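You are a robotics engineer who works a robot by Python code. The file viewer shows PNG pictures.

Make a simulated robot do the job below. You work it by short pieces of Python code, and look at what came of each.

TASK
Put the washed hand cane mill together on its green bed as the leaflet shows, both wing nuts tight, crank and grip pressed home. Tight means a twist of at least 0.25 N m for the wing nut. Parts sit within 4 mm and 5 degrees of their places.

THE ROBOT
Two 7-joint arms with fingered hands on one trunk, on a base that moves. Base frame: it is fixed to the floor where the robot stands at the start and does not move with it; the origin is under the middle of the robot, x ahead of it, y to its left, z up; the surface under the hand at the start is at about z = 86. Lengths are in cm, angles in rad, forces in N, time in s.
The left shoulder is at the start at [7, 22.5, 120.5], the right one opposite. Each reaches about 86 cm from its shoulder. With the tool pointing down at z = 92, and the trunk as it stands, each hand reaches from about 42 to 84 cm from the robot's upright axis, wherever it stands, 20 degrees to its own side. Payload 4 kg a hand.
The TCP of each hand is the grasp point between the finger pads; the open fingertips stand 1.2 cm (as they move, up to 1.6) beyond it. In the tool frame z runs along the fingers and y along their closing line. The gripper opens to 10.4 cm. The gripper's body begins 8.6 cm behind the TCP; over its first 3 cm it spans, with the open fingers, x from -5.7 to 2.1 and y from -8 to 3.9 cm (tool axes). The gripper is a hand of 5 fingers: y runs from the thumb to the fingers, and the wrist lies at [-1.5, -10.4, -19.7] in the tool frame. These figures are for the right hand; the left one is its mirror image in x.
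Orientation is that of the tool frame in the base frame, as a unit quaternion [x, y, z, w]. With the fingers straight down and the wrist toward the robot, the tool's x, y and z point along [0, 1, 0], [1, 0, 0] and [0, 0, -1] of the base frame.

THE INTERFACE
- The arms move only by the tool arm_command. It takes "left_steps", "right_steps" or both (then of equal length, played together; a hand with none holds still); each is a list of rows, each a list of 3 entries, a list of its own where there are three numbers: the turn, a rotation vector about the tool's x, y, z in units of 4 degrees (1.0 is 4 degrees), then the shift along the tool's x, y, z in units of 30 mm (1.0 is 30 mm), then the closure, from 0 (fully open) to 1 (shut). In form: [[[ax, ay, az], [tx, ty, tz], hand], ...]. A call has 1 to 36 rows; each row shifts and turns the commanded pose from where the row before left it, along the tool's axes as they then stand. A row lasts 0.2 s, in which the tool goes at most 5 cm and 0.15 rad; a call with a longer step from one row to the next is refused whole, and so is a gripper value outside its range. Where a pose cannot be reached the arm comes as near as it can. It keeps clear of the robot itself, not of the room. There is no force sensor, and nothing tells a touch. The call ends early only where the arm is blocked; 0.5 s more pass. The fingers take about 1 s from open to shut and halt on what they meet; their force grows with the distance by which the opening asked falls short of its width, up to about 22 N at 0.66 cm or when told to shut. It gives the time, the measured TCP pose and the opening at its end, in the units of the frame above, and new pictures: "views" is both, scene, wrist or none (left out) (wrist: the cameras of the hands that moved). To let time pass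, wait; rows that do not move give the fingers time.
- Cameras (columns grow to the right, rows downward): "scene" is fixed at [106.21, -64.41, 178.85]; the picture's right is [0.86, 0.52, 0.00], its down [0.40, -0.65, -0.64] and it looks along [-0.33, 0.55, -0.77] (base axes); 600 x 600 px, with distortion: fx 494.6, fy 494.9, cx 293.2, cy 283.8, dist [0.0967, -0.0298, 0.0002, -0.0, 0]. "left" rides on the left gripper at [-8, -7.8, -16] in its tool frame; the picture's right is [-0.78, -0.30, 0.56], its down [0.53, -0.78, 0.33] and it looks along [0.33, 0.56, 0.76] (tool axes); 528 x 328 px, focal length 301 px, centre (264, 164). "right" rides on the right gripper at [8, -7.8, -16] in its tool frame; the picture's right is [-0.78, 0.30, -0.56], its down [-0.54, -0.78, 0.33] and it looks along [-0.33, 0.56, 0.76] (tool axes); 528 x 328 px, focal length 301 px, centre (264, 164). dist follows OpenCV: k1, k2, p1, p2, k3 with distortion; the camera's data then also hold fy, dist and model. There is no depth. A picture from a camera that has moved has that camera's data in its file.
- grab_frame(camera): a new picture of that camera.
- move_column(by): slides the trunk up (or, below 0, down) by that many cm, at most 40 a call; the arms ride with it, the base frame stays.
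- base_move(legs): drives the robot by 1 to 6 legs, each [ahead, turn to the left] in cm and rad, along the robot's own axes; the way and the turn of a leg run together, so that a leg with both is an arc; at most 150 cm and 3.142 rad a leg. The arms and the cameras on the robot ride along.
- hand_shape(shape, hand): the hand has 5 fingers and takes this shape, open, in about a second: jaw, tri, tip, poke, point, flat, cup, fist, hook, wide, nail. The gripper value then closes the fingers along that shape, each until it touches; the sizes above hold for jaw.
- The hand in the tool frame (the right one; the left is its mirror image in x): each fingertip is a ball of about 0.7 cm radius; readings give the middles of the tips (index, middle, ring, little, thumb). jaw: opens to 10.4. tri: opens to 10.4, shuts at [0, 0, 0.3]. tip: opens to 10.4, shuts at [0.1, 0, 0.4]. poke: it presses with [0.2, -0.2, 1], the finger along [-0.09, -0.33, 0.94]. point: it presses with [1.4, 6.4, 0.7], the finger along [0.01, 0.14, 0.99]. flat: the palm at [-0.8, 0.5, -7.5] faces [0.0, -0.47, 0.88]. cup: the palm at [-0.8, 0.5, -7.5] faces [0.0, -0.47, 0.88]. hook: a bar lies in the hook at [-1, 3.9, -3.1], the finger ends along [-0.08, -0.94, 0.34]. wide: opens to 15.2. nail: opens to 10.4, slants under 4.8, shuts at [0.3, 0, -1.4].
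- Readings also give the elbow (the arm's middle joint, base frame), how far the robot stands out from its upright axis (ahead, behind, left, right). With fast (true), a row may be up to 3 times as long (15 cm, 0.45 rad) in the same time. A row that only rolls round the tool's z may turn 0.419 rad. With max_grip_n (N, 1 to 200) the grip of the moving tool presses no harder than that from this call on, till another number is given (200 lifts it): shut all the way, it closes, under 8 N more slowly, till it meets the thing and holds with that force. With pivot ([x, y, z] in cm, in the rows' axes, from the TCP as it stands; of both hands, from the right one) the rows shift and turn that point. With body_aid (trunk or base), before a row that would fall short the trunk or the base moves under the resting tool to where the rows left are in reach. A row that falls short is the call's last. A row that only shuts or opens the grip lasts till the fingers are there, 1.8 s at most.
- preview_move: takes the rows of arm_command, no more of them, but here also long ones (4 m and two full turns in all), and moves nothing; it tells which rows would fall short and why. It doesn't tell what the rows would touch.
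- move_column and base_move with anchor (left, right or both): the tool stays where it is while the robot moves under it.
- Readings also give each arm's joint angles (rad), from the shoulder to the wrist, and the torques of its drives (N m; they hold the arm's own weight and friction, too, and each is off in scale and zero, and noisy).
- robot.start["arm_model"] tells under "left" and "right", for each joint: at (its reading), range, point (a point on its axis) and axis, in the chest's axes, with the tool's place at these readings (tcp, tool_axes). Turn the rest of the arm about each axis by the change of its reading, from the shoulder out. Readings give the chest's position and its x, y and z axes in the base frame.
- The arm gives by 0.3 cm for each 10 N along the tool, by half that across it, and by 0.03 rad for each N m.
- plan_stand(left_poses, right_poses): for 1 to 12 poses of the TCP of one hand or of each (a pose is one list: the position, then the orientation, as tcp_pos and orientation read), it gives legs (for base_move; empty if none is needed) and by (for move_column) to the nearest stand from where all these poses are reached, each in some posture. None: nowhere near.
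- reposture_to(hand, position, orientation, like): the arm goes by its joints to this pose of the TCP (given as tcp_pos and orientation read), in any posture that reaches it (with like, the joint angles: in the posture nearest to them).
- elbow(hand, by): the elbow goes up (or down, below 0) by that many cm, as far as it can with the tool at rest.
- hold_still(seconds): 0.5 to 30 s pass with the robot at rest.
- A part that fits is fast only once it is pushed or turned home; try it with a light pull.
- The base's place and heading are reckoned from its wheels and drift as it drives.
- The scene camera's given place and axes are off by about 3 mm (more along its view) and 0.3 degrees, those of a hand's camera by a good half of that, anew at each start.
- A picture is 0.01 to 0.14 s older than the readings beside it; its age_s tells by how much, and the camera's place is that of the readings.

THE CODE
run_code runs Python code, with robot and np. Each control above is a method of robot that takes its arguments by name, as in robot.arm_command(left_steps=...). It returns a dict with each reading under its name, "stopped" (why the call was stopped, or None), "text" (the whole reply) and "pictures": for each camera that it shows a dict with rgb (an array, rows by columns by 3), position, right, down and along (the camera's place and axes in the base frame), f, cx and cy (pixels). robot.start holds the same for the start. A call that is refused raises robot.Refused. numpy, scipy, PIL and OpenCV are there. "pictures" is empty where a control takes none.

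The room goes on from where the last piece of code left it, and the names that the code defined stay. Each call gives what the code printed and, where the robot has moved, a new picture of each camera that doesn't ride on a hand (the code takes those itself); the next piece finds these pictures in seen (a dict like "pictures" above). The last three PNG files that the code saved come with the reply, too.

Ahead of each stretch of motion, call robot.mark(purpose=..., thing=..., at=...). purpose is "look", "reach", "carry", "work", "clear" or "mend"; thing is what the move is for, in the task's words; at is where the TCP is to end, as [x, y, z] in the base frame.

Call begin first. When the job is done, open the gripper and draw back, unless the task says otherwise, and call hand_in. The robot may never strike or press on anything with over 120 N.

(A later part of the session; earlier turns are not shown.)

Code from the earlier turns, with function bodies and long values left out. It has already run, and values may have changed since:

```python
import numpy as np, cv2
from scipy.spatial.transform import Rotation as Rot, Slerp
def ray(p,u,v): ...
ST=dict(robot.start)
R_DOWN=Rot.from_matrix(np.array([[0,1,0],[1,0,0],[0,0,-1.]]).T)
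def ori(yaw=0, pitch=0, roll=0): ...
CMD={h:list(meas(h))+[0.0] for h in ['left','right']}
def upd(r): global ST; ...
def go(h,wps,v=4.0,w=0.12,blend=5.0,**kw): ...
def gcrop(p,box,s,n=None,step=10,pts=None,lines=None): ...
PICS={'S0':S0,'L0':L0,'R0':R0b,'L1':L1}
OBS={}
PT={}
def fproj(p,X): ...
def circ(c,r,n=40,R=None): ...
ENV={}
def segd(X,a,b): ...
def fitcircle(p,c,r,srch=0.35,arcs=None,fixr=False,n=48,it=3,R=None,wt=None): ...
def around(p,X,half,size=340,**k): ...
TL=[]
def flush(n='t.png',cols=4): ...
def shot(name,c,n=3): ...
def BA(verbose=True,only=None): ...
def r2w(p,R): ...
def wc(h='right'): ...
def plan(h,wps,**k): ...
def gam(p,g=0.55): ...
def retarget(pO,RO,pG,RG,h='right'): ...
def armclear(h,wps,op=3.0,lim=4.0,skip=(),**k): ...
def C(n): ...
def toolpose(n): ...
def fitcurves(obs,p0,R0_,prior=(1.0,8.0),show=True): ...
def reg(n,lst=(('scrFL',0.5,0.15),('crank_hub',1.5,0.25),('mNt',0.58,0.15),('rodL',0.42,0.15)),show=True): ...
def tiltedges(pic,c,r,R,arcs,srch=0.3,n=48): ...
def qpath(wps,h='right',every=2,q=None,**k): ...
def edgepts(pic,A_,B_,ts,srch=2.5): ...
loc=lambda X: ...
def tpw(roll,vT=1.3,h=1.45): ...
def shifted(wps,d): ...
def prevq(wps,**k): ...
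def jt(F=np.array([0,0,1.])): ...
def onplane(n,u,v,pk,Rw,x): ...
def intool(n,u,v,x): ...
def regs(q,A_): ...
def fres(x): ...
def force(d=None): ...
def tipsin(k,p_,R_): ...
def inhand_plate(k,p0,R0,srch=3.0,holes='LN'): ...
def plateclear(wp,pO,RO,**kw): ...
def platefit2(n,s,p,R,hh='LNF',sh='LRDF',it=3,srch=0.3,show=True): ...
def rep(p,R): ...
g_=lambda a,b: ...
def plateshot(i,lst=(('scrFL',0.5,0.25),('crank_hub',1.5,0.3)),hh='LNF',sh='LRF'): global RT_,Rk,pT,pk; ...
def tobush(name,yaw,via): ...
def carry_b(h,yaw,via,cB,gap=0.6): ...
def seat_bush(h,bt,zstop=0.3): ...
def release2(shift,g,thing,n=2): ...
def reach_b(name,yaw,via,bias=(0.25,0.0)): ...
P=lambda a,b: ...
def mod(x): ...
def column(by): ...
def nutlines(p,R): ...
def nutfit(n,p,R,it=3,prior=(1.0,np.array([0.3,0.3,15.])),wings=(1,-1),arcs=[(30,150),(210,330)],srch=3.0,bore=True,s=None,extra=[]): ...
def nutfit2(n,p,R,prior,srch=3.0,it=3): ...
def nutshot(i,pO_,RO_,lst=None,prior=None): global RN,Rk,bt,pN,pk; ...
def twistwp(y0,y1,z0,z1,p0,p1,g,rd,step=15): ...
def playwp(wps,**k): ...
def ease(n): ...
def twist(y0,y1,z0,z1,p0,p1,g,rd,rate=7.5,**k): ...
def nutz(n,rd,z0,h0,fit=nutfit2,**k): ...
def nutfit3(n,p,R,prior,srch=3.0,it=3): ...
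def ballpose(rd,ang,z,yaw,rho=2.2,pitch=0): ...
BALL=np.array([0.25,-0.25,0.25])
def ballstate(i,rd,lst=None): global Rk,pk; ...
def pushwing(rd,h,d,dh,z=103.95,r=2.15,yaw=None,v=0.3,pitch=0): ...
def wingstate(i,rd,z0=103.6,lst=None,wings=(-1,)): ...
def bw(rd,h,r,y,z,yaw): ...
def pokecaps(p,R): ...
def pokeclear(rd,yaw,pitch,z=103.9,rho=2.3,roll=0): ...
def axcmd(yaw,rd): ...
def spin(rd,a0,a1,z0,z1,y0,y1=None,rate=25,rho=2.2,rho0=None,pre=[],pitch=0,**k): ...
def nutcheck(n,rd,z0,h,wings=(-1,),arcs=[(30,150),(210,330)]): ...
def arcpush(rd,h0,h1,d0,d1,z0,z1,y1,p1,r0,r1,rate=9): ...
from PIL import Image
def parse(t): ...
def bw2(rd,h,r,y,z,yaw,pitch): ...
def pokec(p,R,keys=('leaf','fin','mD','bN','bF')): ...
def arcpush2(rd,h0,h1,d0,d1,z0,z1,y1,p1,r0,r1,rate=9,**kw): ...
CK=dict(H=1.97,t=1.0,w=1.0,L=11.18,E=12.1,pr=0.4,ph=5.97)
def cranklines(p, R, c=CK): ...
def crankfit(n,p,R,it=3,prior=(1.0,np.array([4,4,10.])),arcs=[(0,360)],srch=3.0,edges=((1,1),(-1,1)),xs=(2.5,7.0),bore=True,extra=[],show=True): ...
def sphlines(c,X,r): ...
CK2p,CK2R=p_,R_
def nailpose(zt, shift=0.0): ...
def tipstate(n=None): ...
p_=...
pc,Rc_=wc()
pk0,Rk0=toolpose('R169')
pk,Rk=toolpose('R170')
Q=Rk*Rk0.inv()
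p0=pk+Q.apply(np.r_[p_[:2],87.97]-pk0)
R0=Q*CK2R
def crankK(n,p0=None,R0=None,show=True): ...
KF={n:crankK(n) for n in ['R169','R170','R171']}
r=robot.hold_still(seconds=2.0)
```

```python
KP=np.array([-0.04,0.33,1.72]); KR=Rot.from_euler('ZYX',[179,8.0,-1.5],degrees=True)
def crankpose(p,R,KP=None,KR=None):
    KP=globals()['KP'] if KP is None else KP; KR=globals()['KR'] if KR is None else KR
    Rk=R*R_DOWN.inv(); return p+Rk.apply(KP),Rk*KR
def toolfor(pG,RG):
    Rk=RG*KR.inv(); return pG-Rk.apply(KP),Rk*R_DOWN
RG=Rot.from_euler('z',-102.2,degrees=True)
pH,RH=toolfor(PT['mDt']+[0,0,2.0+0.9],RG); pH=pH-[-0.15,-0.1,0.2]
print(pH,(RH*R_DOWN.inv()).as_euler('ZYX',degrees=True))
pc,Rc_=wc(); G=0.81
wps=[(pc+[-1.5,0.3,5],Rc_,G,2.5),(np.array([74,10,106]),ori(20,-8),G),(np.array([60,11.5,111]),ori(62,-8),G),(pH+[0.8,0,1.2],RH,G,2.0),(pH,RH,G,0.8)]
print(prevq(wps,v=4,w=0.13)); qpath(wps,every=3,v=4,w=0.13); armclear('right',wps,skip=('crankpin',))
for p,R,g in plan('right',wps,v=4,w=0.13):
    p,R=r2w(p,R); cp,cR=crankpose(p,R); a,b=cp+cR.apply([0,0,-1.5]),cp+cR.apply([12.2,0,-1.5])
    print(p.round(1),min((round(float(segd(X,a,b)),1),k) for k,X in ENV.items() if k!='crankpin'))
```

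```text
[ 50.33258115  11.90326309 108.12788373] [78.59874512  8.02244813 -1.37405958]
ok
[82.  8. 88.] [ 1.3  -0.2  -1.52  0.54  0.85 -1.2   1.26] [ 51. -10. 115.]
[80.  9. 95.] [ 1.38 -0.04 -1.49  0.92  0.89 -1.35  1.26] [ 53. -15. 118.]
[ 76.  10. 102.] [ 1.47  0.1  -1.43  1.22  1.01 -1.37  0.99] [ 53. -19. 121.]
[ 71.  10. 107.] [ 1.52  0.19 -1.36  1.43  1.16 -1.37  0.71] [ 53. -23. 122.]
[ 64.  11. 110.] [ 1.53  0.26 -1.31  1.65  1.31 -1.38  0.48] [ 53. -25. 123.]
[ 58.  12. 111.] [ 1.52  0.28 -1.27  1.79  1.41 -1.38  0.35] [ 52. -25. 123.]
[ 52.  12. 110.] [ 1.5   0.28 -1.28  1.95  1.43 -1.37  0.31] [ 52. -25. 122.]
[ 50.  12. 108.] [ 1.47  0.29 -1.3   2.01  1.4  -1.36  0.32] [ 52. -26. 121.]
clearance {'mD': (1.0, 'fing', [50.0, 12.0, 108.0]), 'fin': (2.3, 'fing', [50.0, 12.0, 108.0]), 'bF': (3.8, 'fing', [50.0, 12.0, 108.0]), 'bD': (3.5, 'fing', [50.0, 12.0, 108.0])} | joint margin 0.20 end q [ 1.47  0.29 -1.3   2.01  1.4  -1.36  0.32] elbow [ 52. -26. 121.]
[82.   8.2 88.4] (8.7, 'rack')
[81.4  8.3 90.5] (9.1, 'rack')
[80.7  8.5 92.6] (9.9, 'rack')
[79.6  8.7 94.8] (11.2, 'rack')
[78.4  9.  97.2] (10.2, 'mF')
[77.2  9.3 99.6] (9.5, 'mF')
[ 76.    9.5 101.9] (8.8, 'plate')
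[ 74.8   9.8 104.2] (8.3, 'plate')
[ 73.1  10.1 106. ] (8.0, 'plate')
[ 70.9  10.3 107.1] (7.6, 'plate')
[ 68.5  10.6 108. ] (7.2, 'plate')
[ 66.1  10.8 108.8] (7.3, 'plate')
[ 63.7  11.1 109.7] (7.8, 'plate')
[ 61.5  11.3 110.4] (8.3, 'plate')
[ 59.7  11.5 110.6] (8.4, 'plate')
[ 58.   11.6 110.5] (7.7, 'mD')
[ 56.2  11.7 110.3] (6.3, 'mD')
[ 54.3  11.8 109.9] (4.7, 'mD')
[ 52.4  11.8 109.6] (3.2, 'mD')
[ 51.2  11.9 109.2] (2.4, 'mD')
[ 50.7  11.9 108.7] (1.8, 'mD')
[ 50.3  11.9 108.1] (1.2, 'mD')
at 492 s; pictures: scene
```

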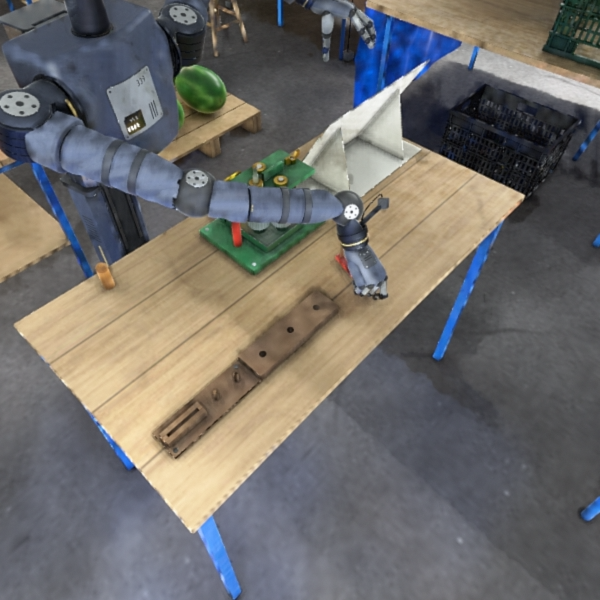

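```python
pH2=pH+[0,0,1.7]
wps=[(pc+[-1.5,0.3,5],Rc_,G,2.5),(np.array([74,10,106]),ori(20,-8),G),(np.array([60,11.5,111]),ori(62,-8),G),(pH2,RH,G,3.0)]
robot.mark(purpose='carry',thing='crank',at=[float(x) for x in pH-[0,0,2.9]])
go('right',wps,v=4,w=0.13)
print(ST['right_grip_width'],ST['right_fingertips'],force()[:2])
shot('R173','right',n=1); shot('S173','scene',n=1)
pk,Rk=toolpose('R173'); cp,cR=crankpose(pk,Rk*R_DOWN)
Image.fromarray(gcrop(gam(C('R173'),0.8),(0,0,528,328),3,step=50,lines=cranklines(cp,cR)+[circ(PT['mDt'],0.38),circ(np.r_[PT['mDt'][:2],105.1],0.65)])).save('b.png')
Image.fromarray(around(gam(C('S173'),0.8),cp+cR.apply([3,0,-2]),12,size=900,lines=cranklines(cp,cR))).save('c.png')
```

```text
t=496.7 right tcp [ 50.46  11.92 110.03] err [-0.03 -0.13  0.2 ] rot err [0.3 0.1 0.4] w 2.51
2.51 [[0.21, 1.94, -1.38], [-0.96, -0.16, -5.88], [-2.52, -0.31, -6.62], [-3.72, -0.58, -7.18], [0.13, -1.89, -1.44]] (-0.5, array([ 0. , -0.5,  0.2]))
at 497 s; pictures: scene, b.png, c.png
```

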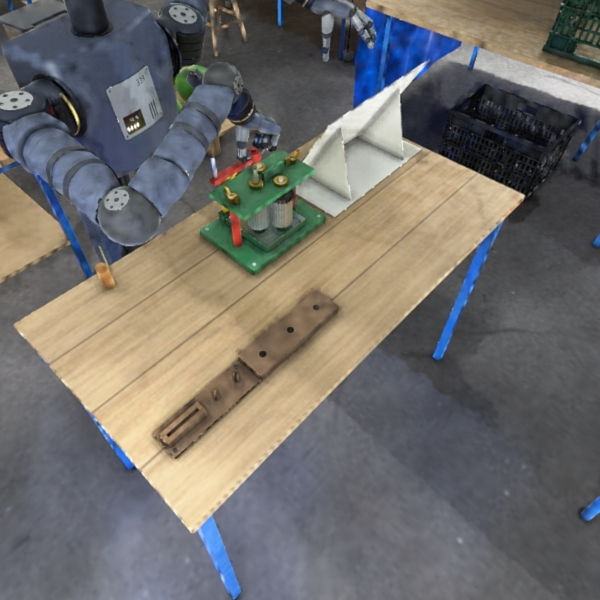

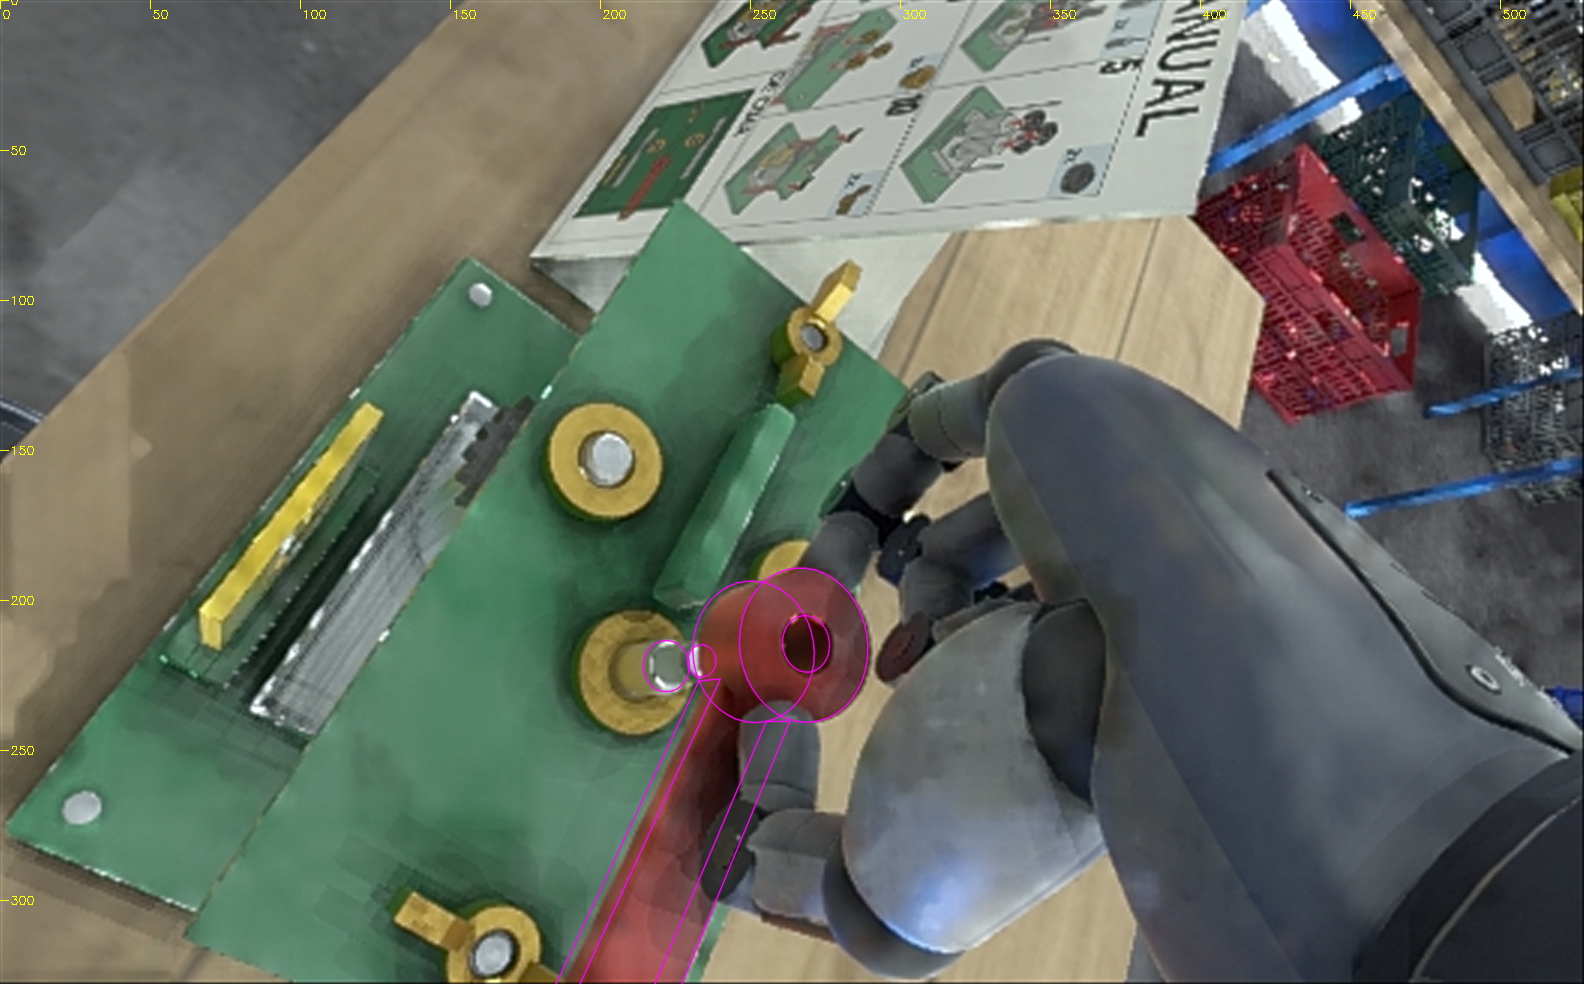

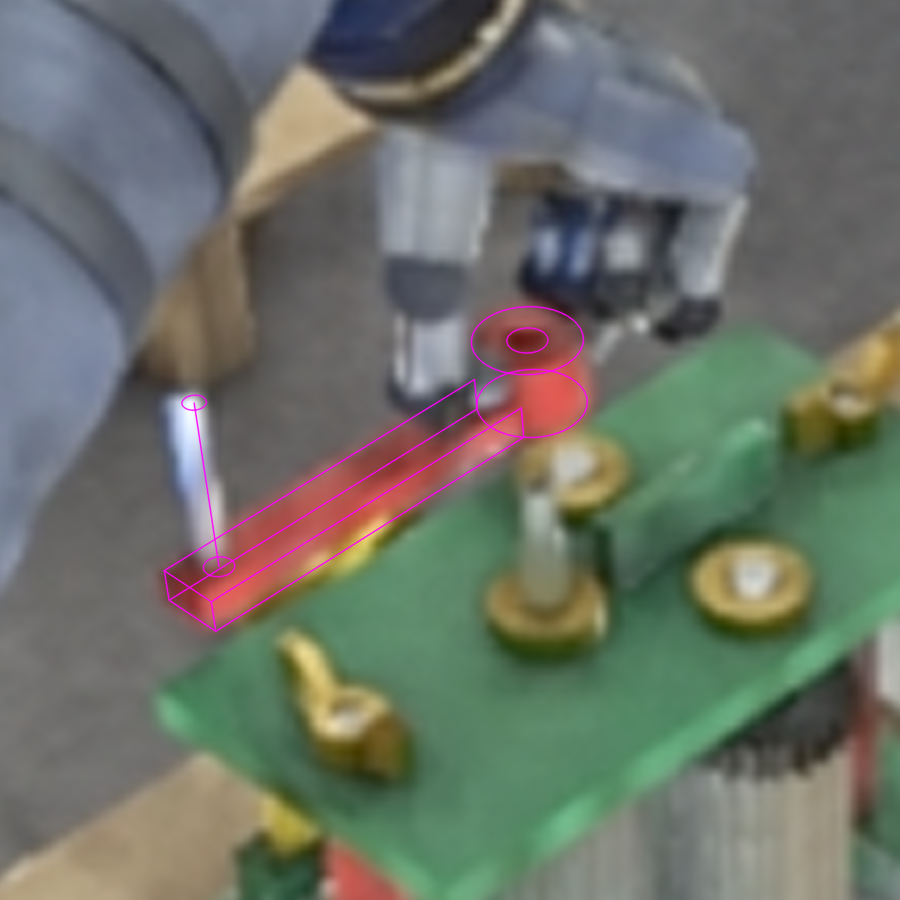

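```python
TL.clear()
reg('R173',lst=(('scrNL',0.5,0.2),('scrNR',0.5,0.2),('mNt',0.58,0.15)),show=False)
def crankW(i,p0,R0,show=True,scene=True,it=4,arcs=[(35,60),(120,235),(250,325)],xs=(2.0,5.0),prior=(1.0,8.0)):
    m='R%d'%i; s='S%d'%i; H,t,w=CK['H'],CK['t'],CK['w']
    for k in range(it):
        sc=0.25 if k==0 else 0.1; sr=4 if k==0 else 1.5
        obs=[(circ([0,0,0],1.5,80),m,tiltedges(m,p0,1.5,R0,arcs,srch=sc,n=48),0.4),
             (circ([0,0,-H],1.5,80),m,tiltedges(m,p0+R0.apply([0,0,-H]),1.5,R0,[(235,300)],srch=sc,n=60),0.6),
             (circ([0,0,0],0.56,40),m,tiltedges(m,p0,0.56,R0,[(0,360)],srch=sc*0.7,n=16),1.0)]
        def ed(n,A_,B_,sg,N=10,sr=sr):
            A_=np.array(A_,float);B_=np.array(B_,float); obs.append((np.array([A_-(B_-A_),B_+(B_-A_)]),n,edgepts(n,p0+R0.apply(A_),p0+R0.apply(B_),np.linspace(0,1,N),srch=sr),sg))
        ed(m,[xs[0],-w,-H],[xs[1],-w,-H],0.6)
        if scene:
            ed(s,[7,-w,t-H],[10,-w,t-H],0.6,5,1.5); ed(s,[3,w,-H],[11.5,w,-H],0.6,8,1.5)
            if isinstance(scene,tuple): obs.append(([CK['L'],0,CK['ph']-H],s,scene,0.4))
        p0,R0=fitcurves(obs,p0,R0,prior=prior,show=show and k==it-1)
    TL.append(around(gam(C(m),0.6),p0+R0.apply([1.0,0,-1]),4.0,size=640,lines=cranklines(p0,R0))); TL.append(around(gam(C(s),0.7),p0+R0.apply([5,0,0]),8.5,size=640,lines=cranklines(p0,R0))); return p0,R0
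pk,Rk=toolpose('R173'); cp,cR=crankpose(pk,Rk*R_DOWN); print('err',(pk-wc()[0]).round(2),'predicted',cp.round(2),cR.as_euler('ZYX',degrees=True).round(1))
cp1,cR1=crankW(173,cp,cR,scene=False)
TL.append(around(gam(C('R173'),0.6),np.r_[PT['mDt'][:2],105],2.2,size=640,lines=[circ(PT['mDt'],0.38),circ(np.r_[PT['mDt'][:2],105.1],0.48),circ(np.r_[PT['mDt'][:2],105.1],0.62),circ(np.r_[PT['mDt'][:2],103.3],1.65)]))
flush('a.png',3)
Image.fromarray(gcrop(gam(C('S173'),0.8),(195,135,285,215),12,step=10)).save('b.png'); print(PT['mDt'])
```

```text
scrNL R173 [43.45 28.4  88.06] r 0.50 rms 0.009
scrNR R173 [38.32  4.88 88.05] r 0.50 rms 0.006
mNt R173 [ 47.21  17.48 103.54] r 0.59 rms 0.011
  big L0 gear3_old [-2.  -0.2]
  big R45 mFt [-0.9 -0.8]
  big R55 mDt [ 0.7 -0.9]
cost 173.6 n 621 {'scene': [-0.12, 0.04, 0.74, 0.19, -0.19, 0.14], 'left': [0.02, -0.08, -0.09, 0.13, -0.12, -0.02], 'right': [0.02, -0.22, -0.11, -0.06, -0.14, -0.34]} {'B': [-0.15, -0.09, -0.05], 'M': [-0.2, -0.05, 0.0], 'B2': [-0.18, -0.01, -0.11], 'C': [-0.12, -0.05, -0.18], 'M2': [-0.18, -0.04, -0.17]}
err [-0.25 -0.06  0.33] predicted [ 49.76  12.1  111.86] [-101.7    0.3   -0.2]
pose [ 49.76  12.09 111.93] euler zyx [-101.14    0.11    3.48] sd [0.03 0.02 0.06 0.8  0.41 0.43] rms [0.7, 0.4, 0.6, 0.4]
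[ 49.85964737  12.07121969 107.13277653]
at 497 s; pictures: a.png, b.png
```

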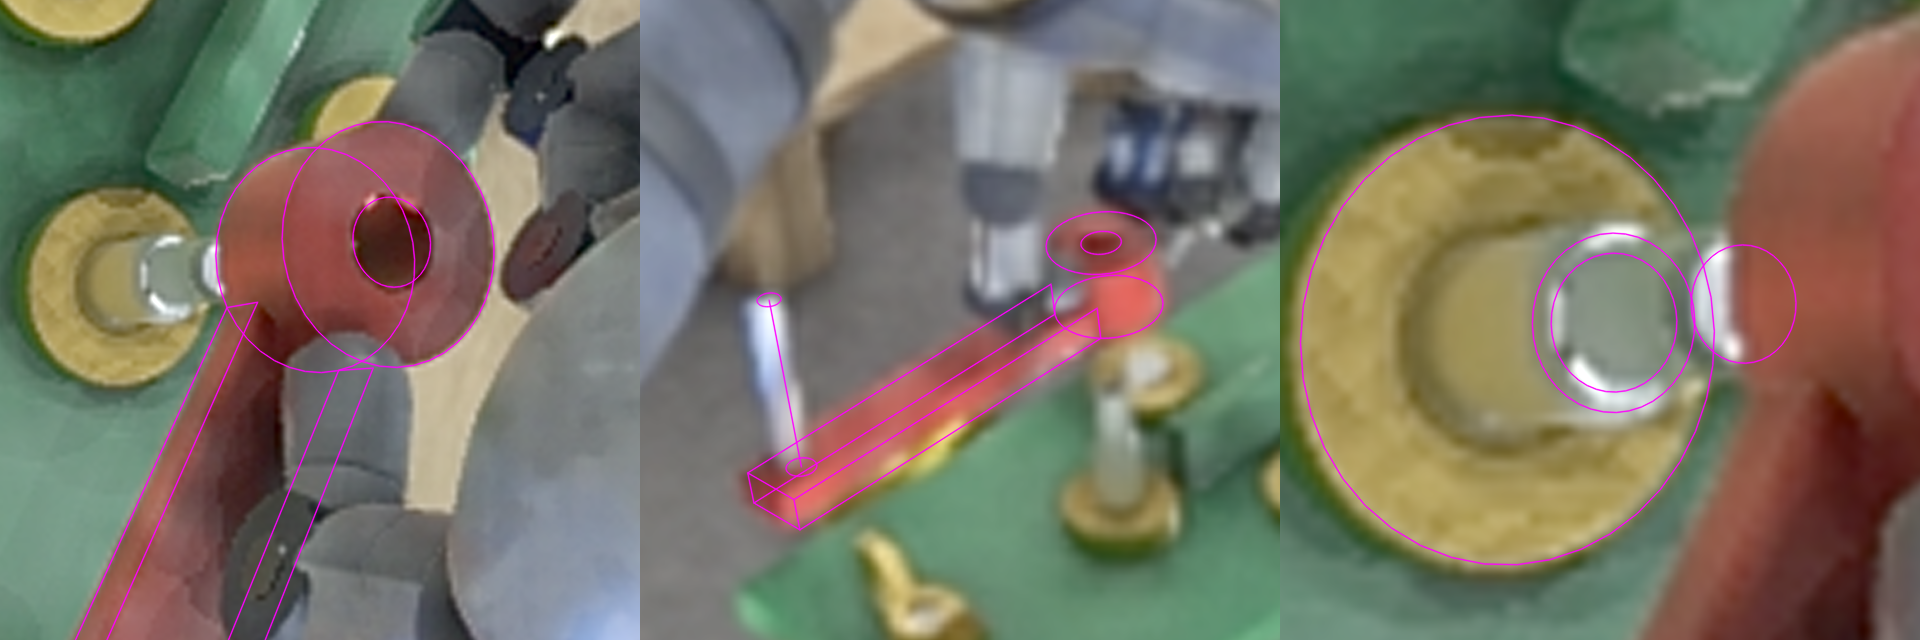

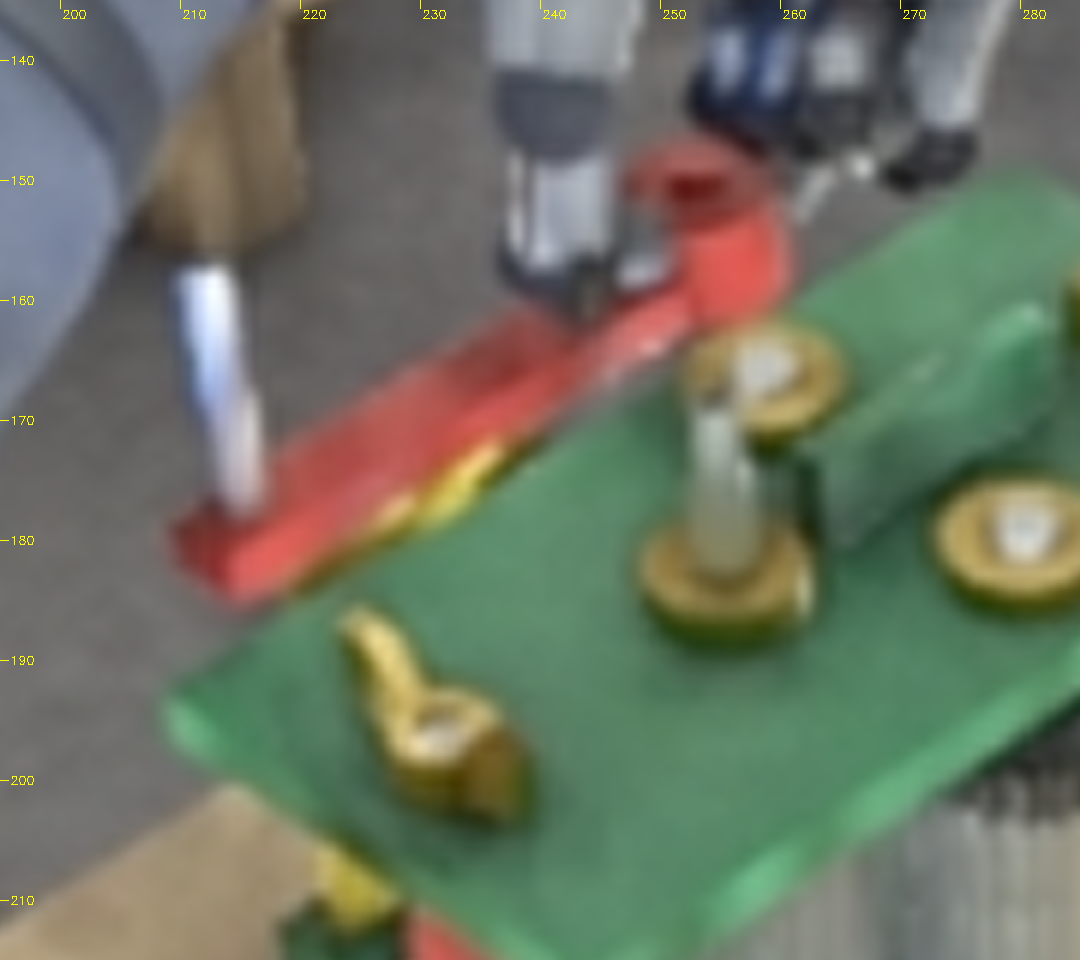

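```python
SH=np.array([49.85,12.07,107.13])
RG=Rot.from_euler('ZYX',[-102.2,0,0.4],degrees=True)
pN,RN=retarget(cp1,cR1,SH+[0,0,2.0+0.3],RG)
pc,Rc_=wc(); print(pN-pc,(RN*R_DOWN.inv()).as_euler('ZYX',degrees=True))
go('right',[(pN+[0,0,0.9],RN,G,1.0),(pN,RN,G,0.6)],v=1.0,blend=0.4)
print(ST['right_grip_width'],ST['right_fingertips'],force()[:2])
shot('R174','right',n=1); shot('S174','scene',n=1)
reg('R174',lst=(('scrNL',0.5,0.2),('scrNR',0.5,0.2),('mNt',0.58,0.15)),show=False)
pk0,Rk0=toolpose('R173'); pk,Rk=toolpose('R174'); Q=Rk*Rk0.inv()
cp2,cR2=crankW(174,pk+Q.apply(cp1-pk0),Q*cR1,scene=False); flush('a.png',3)
print('hole at bottom',(cp2+cR2.apply([0,0,-2])-SH).round(2))
```

```text
[-0.02347776 -0.00774382 -2.52410893] [77.98337533  8.13755054  1.73632613]
t=498.0 right tcp [ 50.4   11.87 107.38] err [-0.06 -0.18  0.08] rot err [-0.1 -0.3  0.6] w 2.51
2.51 [[0.21, 1.94, -1.38], [-0.96, -0.16, -5.88], [-2.52, -0.31, -6.62], [-3.72, -0.58, -7.18], [0.13, -1.89, -1.44]] (-0.2, array([ 0.2,  1.1, -1.5]))
scrNL R174 [43.31 28.41 88.07] r 0.51 rms 0.016
scrNR R174 [38.19  4.92 88.06] r 0.50 rms 0.004
mNt R174 [ 47.09  17.51 103.55] r 0.59 rms 0.010
  big L0 gear3_old [-2.  -0.2]
  big R45 mFt [-1.  -0.8]
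  big R55 mDt [ 0.7 -0.9]
cost 175.9 n 627 {'scene': [-0.13, 0.04, 0.74, 0.19, -0.19, 0.14], 'left': [0.02, -0.08, -0.09, 0.13, -0.12, -0.02], 'right': [0.03, -0.22, -0.12, -0.06, -0.13, -0.34]} {'B': [-0.15, -0.09, -0.05], 'M': [-0.21, -0.04, 0.0], 'B2': [-0.18, -0.01, -0.11], 'C': [-0.12, -0.05, -0.18], 'M2': [-0.18, -0.03, -0.17]}
pose [ 49.87  12.05 109.38] euler zyx [-101.74   -0.46    0.48] sd [0.03 0.02 0.06 0.8  0.42 0.4 ] rms [0.7, 0.6, 0.6, 0.5]
hole at bottom [ 0.03 -0.04  0.25]
at 498 s; pictures: scene, a.png
```

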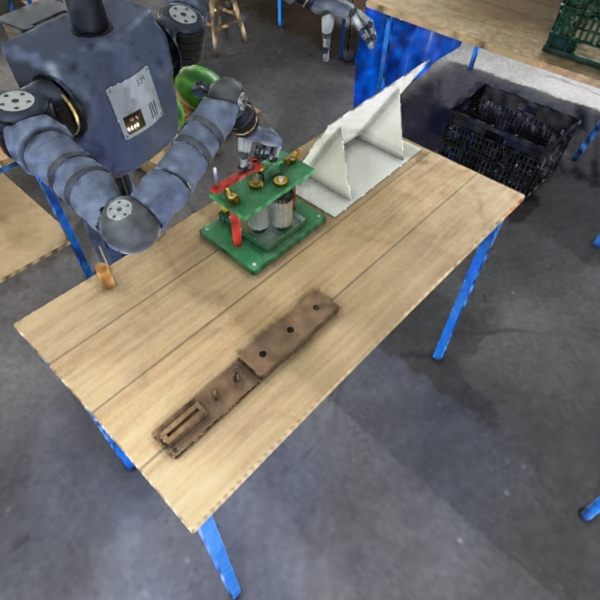

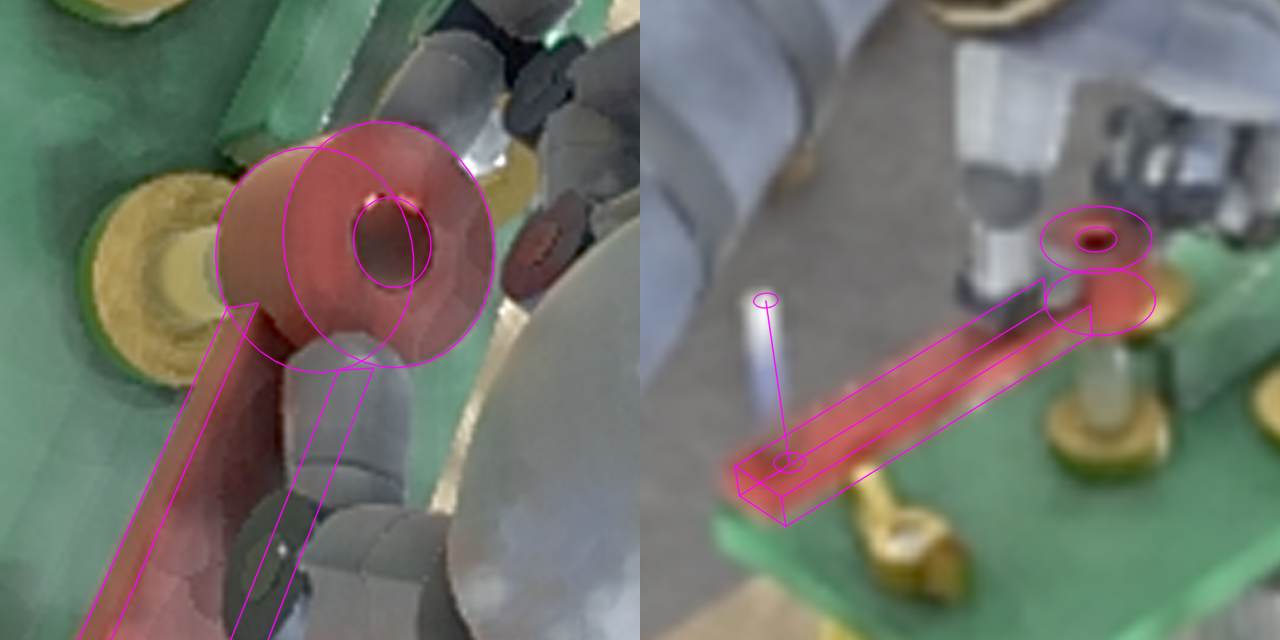

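```python
pc,Rc_=wc()
for dz in (0.9,1.6):
    go('right',[(pc+[-0.02,0.04,-dz],Rc_,G)],v=0.45)
    f=force(); print(dz,ST['right_grip_width'],ST['right_fingertips'][0],ST['right_fingertips'][4],f[:2])
    if f[1][2]<-4: break
shot('R175','right',n=1); shot('S175','scene',n=1)
reg('R175',lst=(('scrNL',0.5,0.2),('scrNR',0.5,0.2),('mNt',0.58,0.15)),show=False)
pk0,Rk0=toolpose('R174'); pk,Rk=toolpose('R175'); Q=Rk*Rk0.inv()
cp3,cR3=crankW(175,pk+Q.apply(cp2-pk0),Q*cR2,scene=False); flush('a.png',3)
print('hole at bottom',(cp3+cR3.apply([0,0,-2])-SH).round(2))
```

```text
t=498.7 right tcp [ 50.35  11.86 106.77] err [-0.09 -0.23  0.37] rot err [-0.1 -0.3  0.6] w 2.51
0.9 2.51 [0.21, 1.94, -1.38] [0.13, -1.89, -1.44] (-0.3, array([ 0.2,  0.7, -1.2]))
t=499.5 right tcp [ 50.37  11.89 105.98] err [-0.07 -0.2   0.28] rot err [-0.1 -0.3  0.6] w 2.51
1.6 2.51 [0.21, 1.94, -1.38] [0.13, -1.89, -1.44] (-1.2, array([ 0.2,  0.6, -2. ]))
scrNL R175 [43.36 28.46 88.08] r 0.50 rms 0.008
scrNR R175 [38.21  5.01 88.06] r 0.50 rms 0.007
mNt R175 [ 47.11  17.44 103.55] r 0.66 rms 0.013
  big L0 gear3_old [-2.  -0.2]
  big R175 mNt [ 0.4 -0.8]
  big R45 mFt [-1.  -0.8]
  big R55 mDt [ 0.7 -0.9]
cost 185.7 n 633 {'scene': [-0.14, 0.04, 0.74, 0.19, -0.2, 0.14], 'left': [0.02, -0.09, -0.09, 0.14, -0.12, -0.03], 'right': [0.04, -0.22, -0.11, -0.06, -0.11, -0.34]} {'B': [-0.15, -0.08, -0.05], 'M': [-0.21, -0.04, 0.0], 'B2': [-0.18, -0.0, -0.11], 'C': [-0.12, -0.04, -0.18], 'M2': [-0.18, -0.03, -0.17]}
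pose [ 49.87  12.12 107.86] euler zyx [-101.56   -0.45    0.91] sd [0.03 0.02 0.06 0.79 0.41 0.39] rms [0.5, 0.7, 0.5, 0.3]
hole at bottom [ 0.05  0.03 -1.27]
at 499 s; pictures: scene, a.png
```

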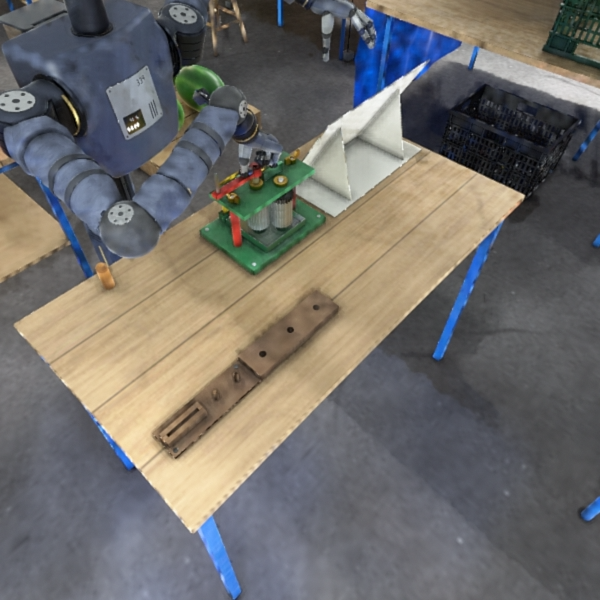

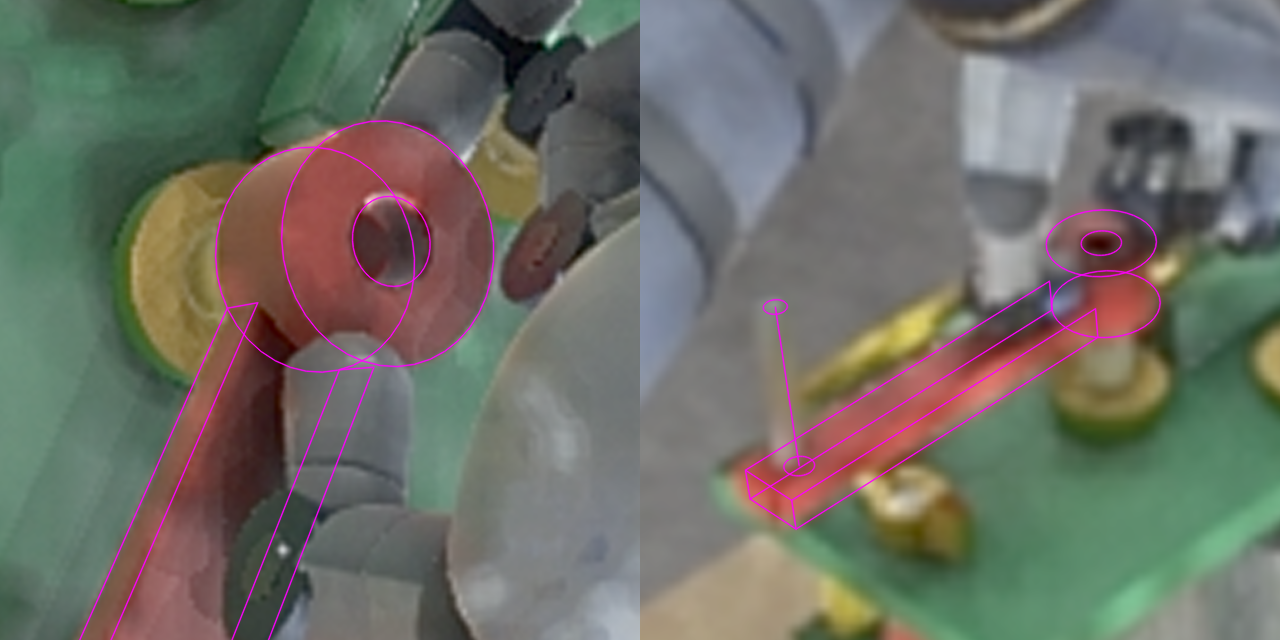

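```python
OBS['mNt'].pop('R175',None); BA(only=['zz'])
pc,Rc_=wc(); Rc_=Rot.from_euler('z',0.5,degrees=True)*Rc_
robot.mark(purpose='work',thing='crank',at=[float(x) for x in pc-[0,0,0.8]])
for dz in (0.5,0.95):
    go('right',[(pc+[0,0,-dz],Rc_,G)],v=0.4)
    f=force(); print(dz,ST['right_grip_width'],ST['right_fingertips'][0],ST['right_fingertips'][4],f[:2])
    if f[1][2]<-6: break
shot('R176','right',n=2); shot('S176','scene',n=2)
reg('R176',lst=(('scrNL',0.5,0.2),('scrNR',0.5,0.2)),show=False)
pk0,Rk0=toolpose('R175'); pk,Rk=toolpose('R176'); Q=Rk*Rk0.inv()
cp4,cR4=crankW(176,pk+Q.apply(cp3-pk0),Q*cR3,scene=False)
TL.append(around(gam(C('R176'),0.6),cp4,1.0,size=640,lines=[circ(SH,0.38)])); flush('a.png',3)
print('hole at bottom',(cp4+cR4.apply([0,0,-2])-SH).round(2))
```

```text
big L0 gear3_old [-2.  -0.2]
  big R45 mFt [-1.  -0.8]
  big R55 mDt [ 0.7 -0.9]
cost 177.5 n 631 {'scene': [-0.13, 0.04, 0.75, 0.19, -0.19, 0.14], 'left': [0.02, -0.08, -0.09, 0.13, -0.12, -0.02], 'right': [0.02, -0.22, -0.11, -0.06, -0.13, -0.34]} {'B': [-0.15, -0.09, -0.05], 'M': [-0.21, -0.04, 0.0], 'B2': [-0.18, -0.0, -0.11], 'C': [-0.12, -0.04, -0.18], 'M2': [-0.18, -0.03, -0.17]}
t=500.4 right tcp [ 50.4   11.94 105.42] err [-0.04 -0.15  0.22] rot err [-0.1 -0.3  0.7] w 2.46
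0.5 2.46 [0.21, 1.94, -1.38] [0.24, -1.87, -1.55] (-0.8, array([ 0.2,  0.6, -1.6]))
t=501.1 right tcp [ 50.36  11.94 105.46] err [-0.08 -0.15  0.71] rot err [ 0.2 -0.2  0.5] w 2.53
0.95 2.53 [0.24, 2.0, -1.51] [0.16, -1.92, -1.56] (-8.0, array([-0.3,  1.4, -9.8]))
scrNL R176 [43.43 28.42 88.07] r 0.48 rms 0.008
scrNR R176 [38.29  4.96 88.05] r 0.48 rms 0.007
  big L0 gear3_old [-2.  -0.2]
  big R45 mFt [-1.  -0.8]
  big R55 mDt [ 0.7 -0.9]
cost 178.1 n 635 {'scene': [-0.13, 0.04, 0.76, 0.19, -0.19, 0.14], 'left': [0.02, -0.08, -0.08, 0.13, -0.12, -0.02], 'right': [0.01, -0.21, -0.1, -0.06, -0.13, -0.34]} {'B': [-0.14, -0.09, -0.05], 'M': [-0.21, -0.04, -0.0], 'B2': [-0.18, 0.0, -0.11], 'C': [-0.12, -0.04, -0.18], 'M2': [-0.18, -0.03, -0.17]}
pose [ 49.85  12.09 107.27] euler zyx [-102.03   -1.93   -1.14] sd [0.03 0.02 0.07 0.8  0.43 0.39] rms [0.7, 1.1, 0.6, 0.5]
hole at bottom [-0.05 -0.04 -1.86]
at 501 s; pictures: scene, a.png
```

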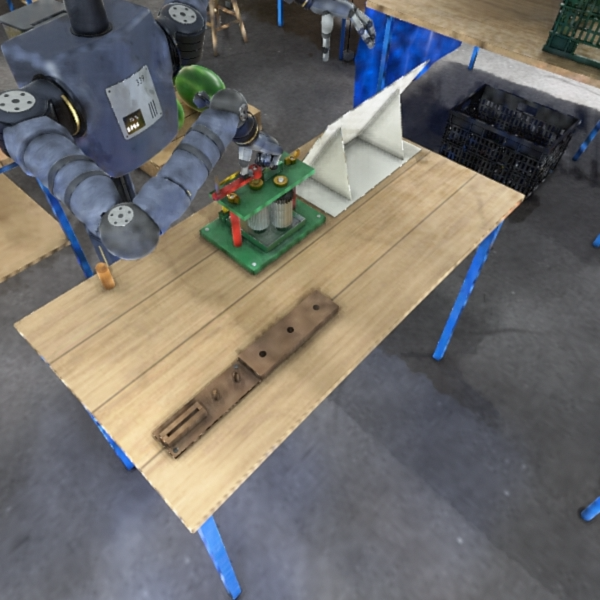

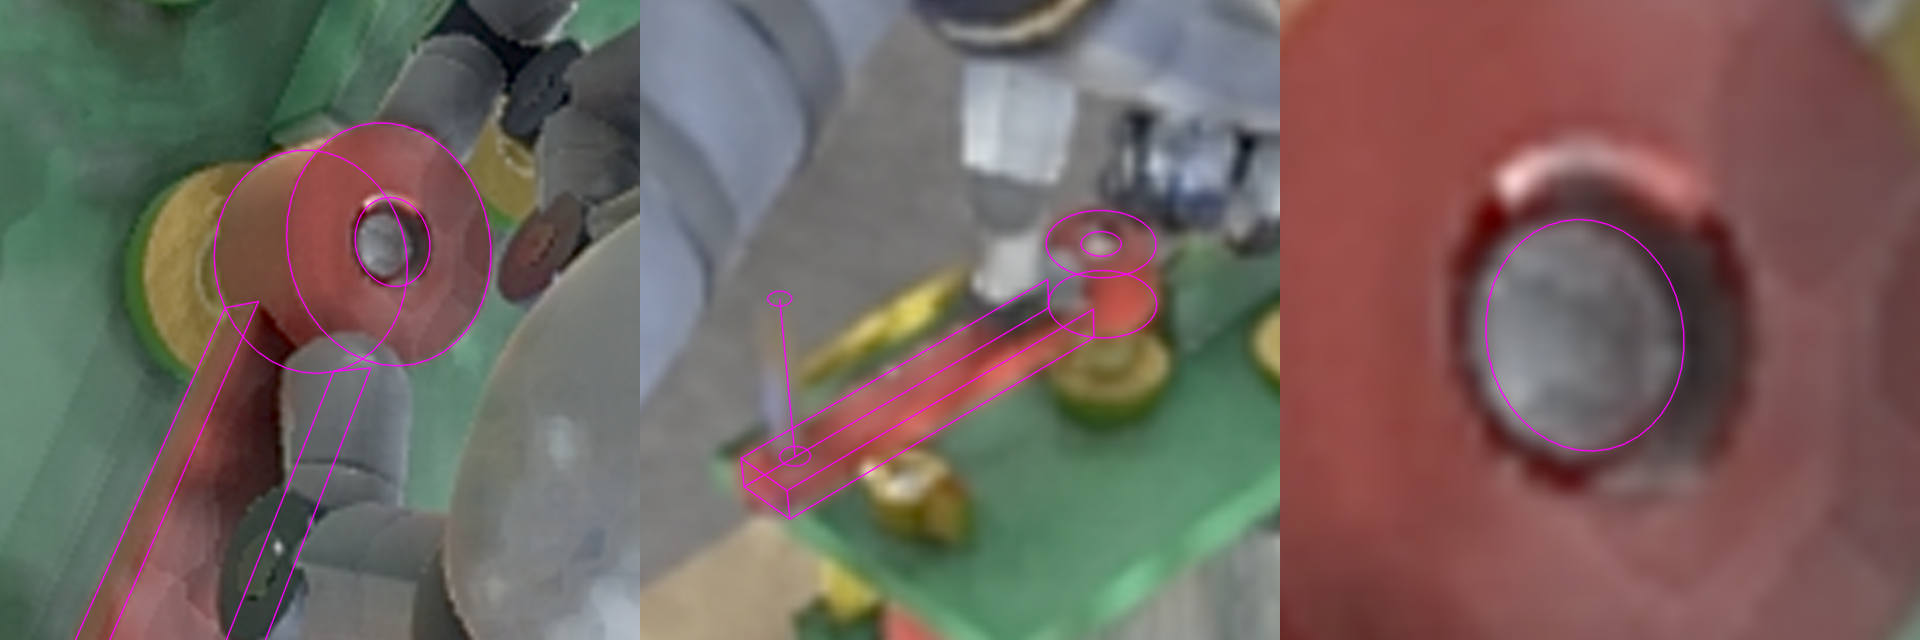

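```python
pc,Rc_=wc()
RP=ori(66,16)
def nailtip(R,ball=BALL):
    # lowest point of the index nail in the poke shape (tool frame -> offset in the world)
    return R.apply(np.array(ball)+[-0.03,-0.0,1.03])
HUB=np.array([49.85,12.09,107.3]); cpt=HUB+Rot.from_euler('z',70,degrees=True).apply([1.03,0,0])
pP=cpt-nailtip(RP)-np.array([-0.2,-0.1,0.25]); print(pP)
wps=[(pc+[0,0,2.2],Rc_,0.62,1.2),(pP+[0,0,2.2],RP,0.62,1.5)]
print(prevq(wps+[(pP-[0,0,2],RP,0.62)])); qpath(wps+[(pP-[0,0,2],RP,0.62)],every=3)
robot.mark(purpose='clear',thing='crank',at=[float(x) for x in wps[-1][0]])
playwp([(pc+[0,0,0.4],Rc_,0.81),(pc+[0,0,0.5],Rc_,0.7),(pc+[0,0,0.6],Rc_,0.62),(pc+[0,0,0.7],Rc_,0.62)],quiet=True)
go('right',wps,v=1.5,blend=0.8)
r=robot.hand_shape(shape='poke',hand='right'); upd(r); CMD['right'][2]=0.0; print(ST['right_fingertips'])
shot('R177','right'); shot('S177','scene')
Image.fromarray(gcrop(gam(C('R177'),0.8),(0,0,528,328),3,step=50,lines=cranklines(cp4,cR4))).save('b.png')
```

```text
[ 50.55750272  12.96562712 108.34932431]
ok
[ 50.  12. 106.] [ 1.44  0.3  -1.35  1.99  1.4  -1.3   0.31] [ 52. -26. 120.]
[ 50.  12. 108.] [ 1.44  0.33 -1.31  2.04  1.38 -1.28  0.37] [ 52. -27. 120.]
[ 50.  12. 109.] [ 1.42  0.38 -1.28  2.12  1.28 -1.21  0.46] [ 51. -29. 120.]
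[ 50.  13. 110.] [ 1.38  0.42 -1.26  2.2   1.16 -1.16  0.56] [ 51. -30. 119.]
[ 51.  13. 110.] [ 1.33  0.46 -1.25  2.27  1.02 -1.12  0.65] [ 50. -31. 117.]
[ 51.  13. 106.] [ 1.24  0.48 -1.31  2.28  0.89 -1.07  0.65] [ 49. -32. 115.]
t=504.2 right tcp [ 50.66  12.95 110.89] err [-0.05 -0.16  0.34] rot err [0.1 0.2 0.5] w 4.11
[[0.21, 0.43, 0.37], [-0.93, -0.32, -4.48], [-2.52, -0.71, -5.25], [-3.84, -0.87, -5.6], [1.0, -0.04, -3.99]]
at 506 s; pictures: scene, b.png
```

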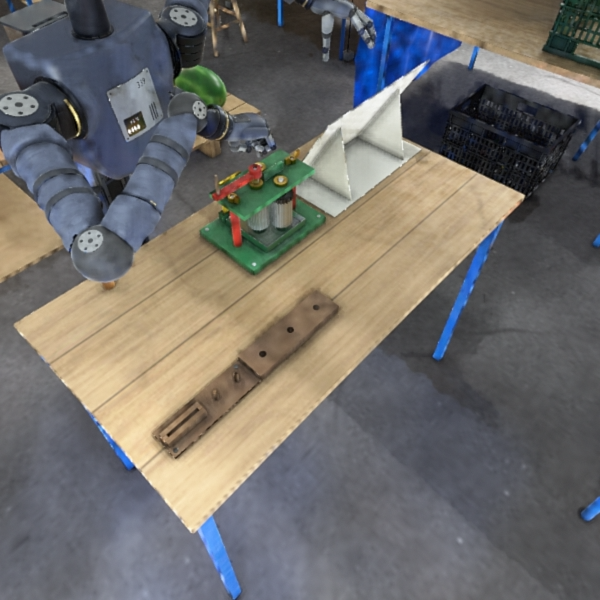

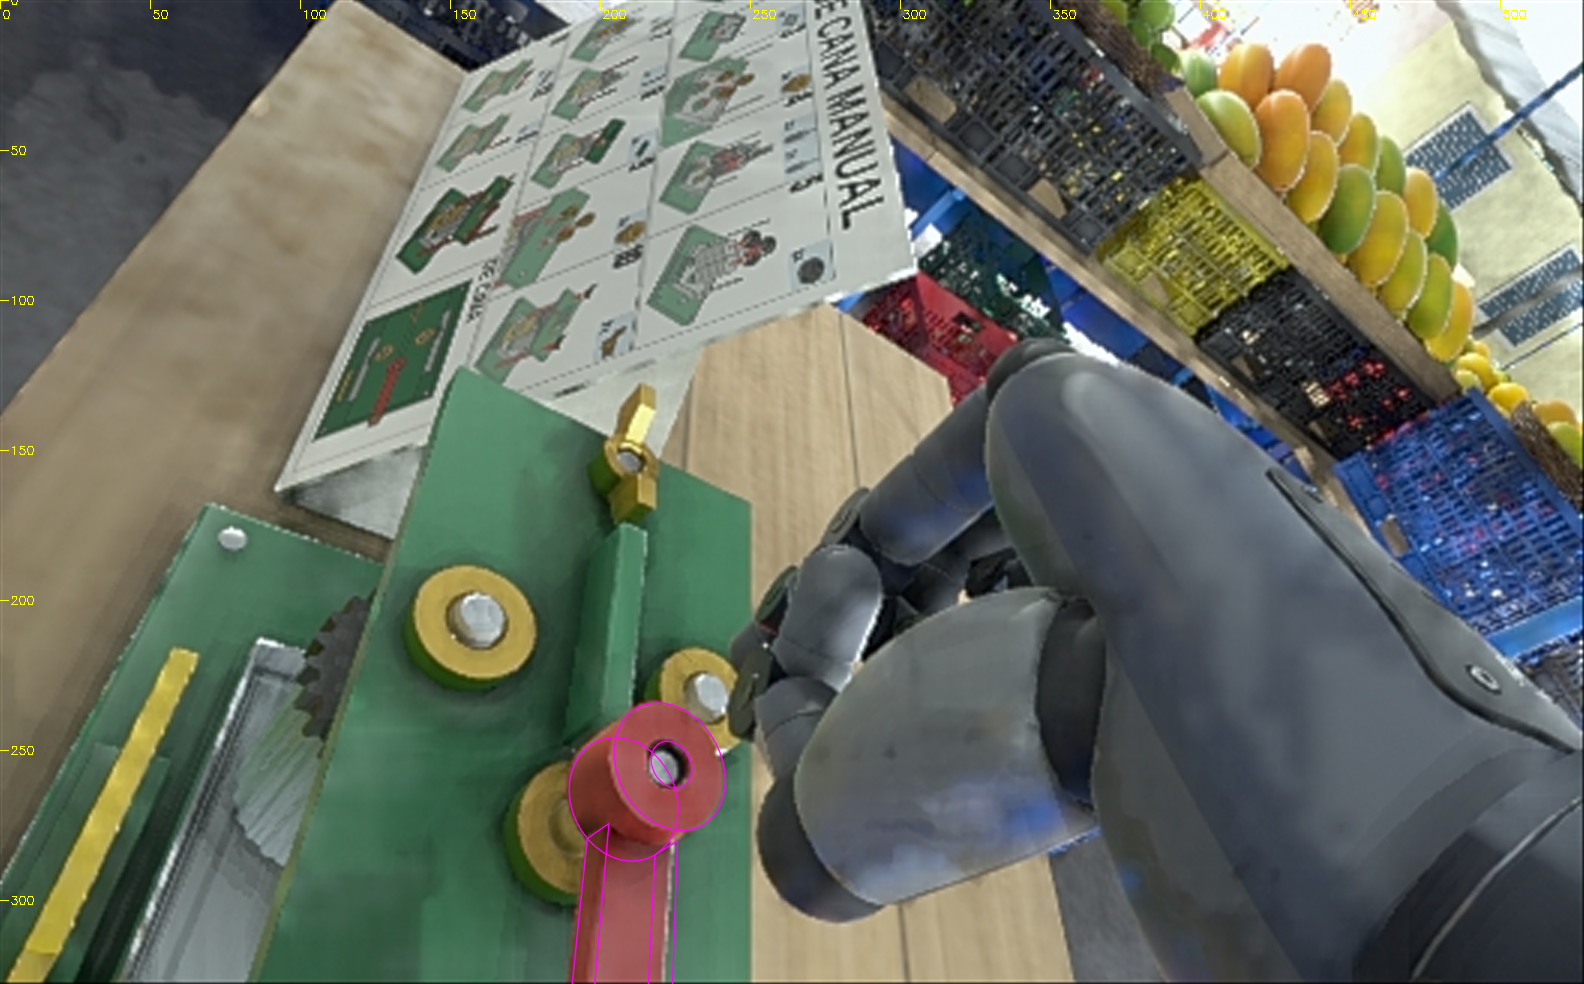

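```python
TL.clear()
reg('R177',lst=(('scrNL',0.5,0.2),('mNt',0.58,0.15)),show=False)
def hubdepth(n,z0=107.25,arcs=None):
    c=C(n); ch,rh,_,_=fitcircle(c,np.r_[SH[:2],z0],1.5,srch=0.25,arcs=arcs); cs,rs,rms,_=fitcircle(c,SH,0.38,srch=0.1)
    o,r1=ray(c,*fproj(c,ch)[0]); o,r2=ray(c,*fproj(c,cs)[0])
    # height of the hub's top where its centre ray passes over the shaft's axis
    ts=np.linspace(106.6,107.8,121); d=[np.linalg.norm((o+r1*(z-o[2])/r1[2])[:2]-cs[:2]) for z in ts]; j=int(np.argmin(d))
    print(n,'hub',ch.round(2),'r %.2f'%rh,'shaft',cs.round(2),'r %.2f'%rs,'hub top over shaft top %.2f (miss %.2f)'%(ts[j]-SH[2],d[j]))
    TL.append(around(gam(c,0.6),ch,1.8,size=640,lines=[circ(ch,rh),circ(cs,rs)],pts=np.array([ch,cs])))
hubdepth('R176',arcs=[(-65,-40),(20,215)]); hubdepth('R177'); flush('a.png',3)
r=robot.hold_still(seconds=0.5); upd(r); print(ST['right_fingertips'][0],force()[:2])
pk,Rk=toolpose('R177'); print((pk-wc()[0]).round(2))
```

```text
scrNL R177 [43.27 28.38 88.06] r 0.49 rms 0.008
mNt R177 [ 47.04  17.47 103.53] r 0.58 rms 0.017
  big L0 gear3_old [-2.  -0.2]
  big R45 mFt [-1.  -0.8]
  big R55 mDt [ 0.7 -0.9]
cost 181.5 n 639 {'scene': [-0.13, 0.05, 0.78, 0.19, -0.19, 0.14], 'left': [0.03, -0.07, -0.07, 0.14, -0.13, -0.02], 'right': [0.01, -0.2, -0.08, -0.06, -0.12, -0.34]} {'B': [-0.14, -0.08, -0.05], 'M': [-0.21, -0.04, -0.0], 'B2': [-0.18, 0.0, -0.11], 'C': [-0.12, -0.04, -0.18], 'M2': [-0.18, -0.03, -0.17]}
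R176 hub [ 49.84  12.08 107.25] r 1.49 shaft [ 49.8   12.04 107.13] r 0.38 hub top over shaft top 0.21 (miss 0.02)
R177 hub [ 49.89  12.09 107.25] r 1.52 shaft [ 49.84  12.07 107.13] r 0.38 hub top over shaft top 0.19 (miss 0.00)
[0.18, 0.11, 0.27] (-1.0, array([ 0.5,  1.3, -2.1]))
[-0.23 -0.07  0.37]
at 506 s; pictures: scene, a.png
```

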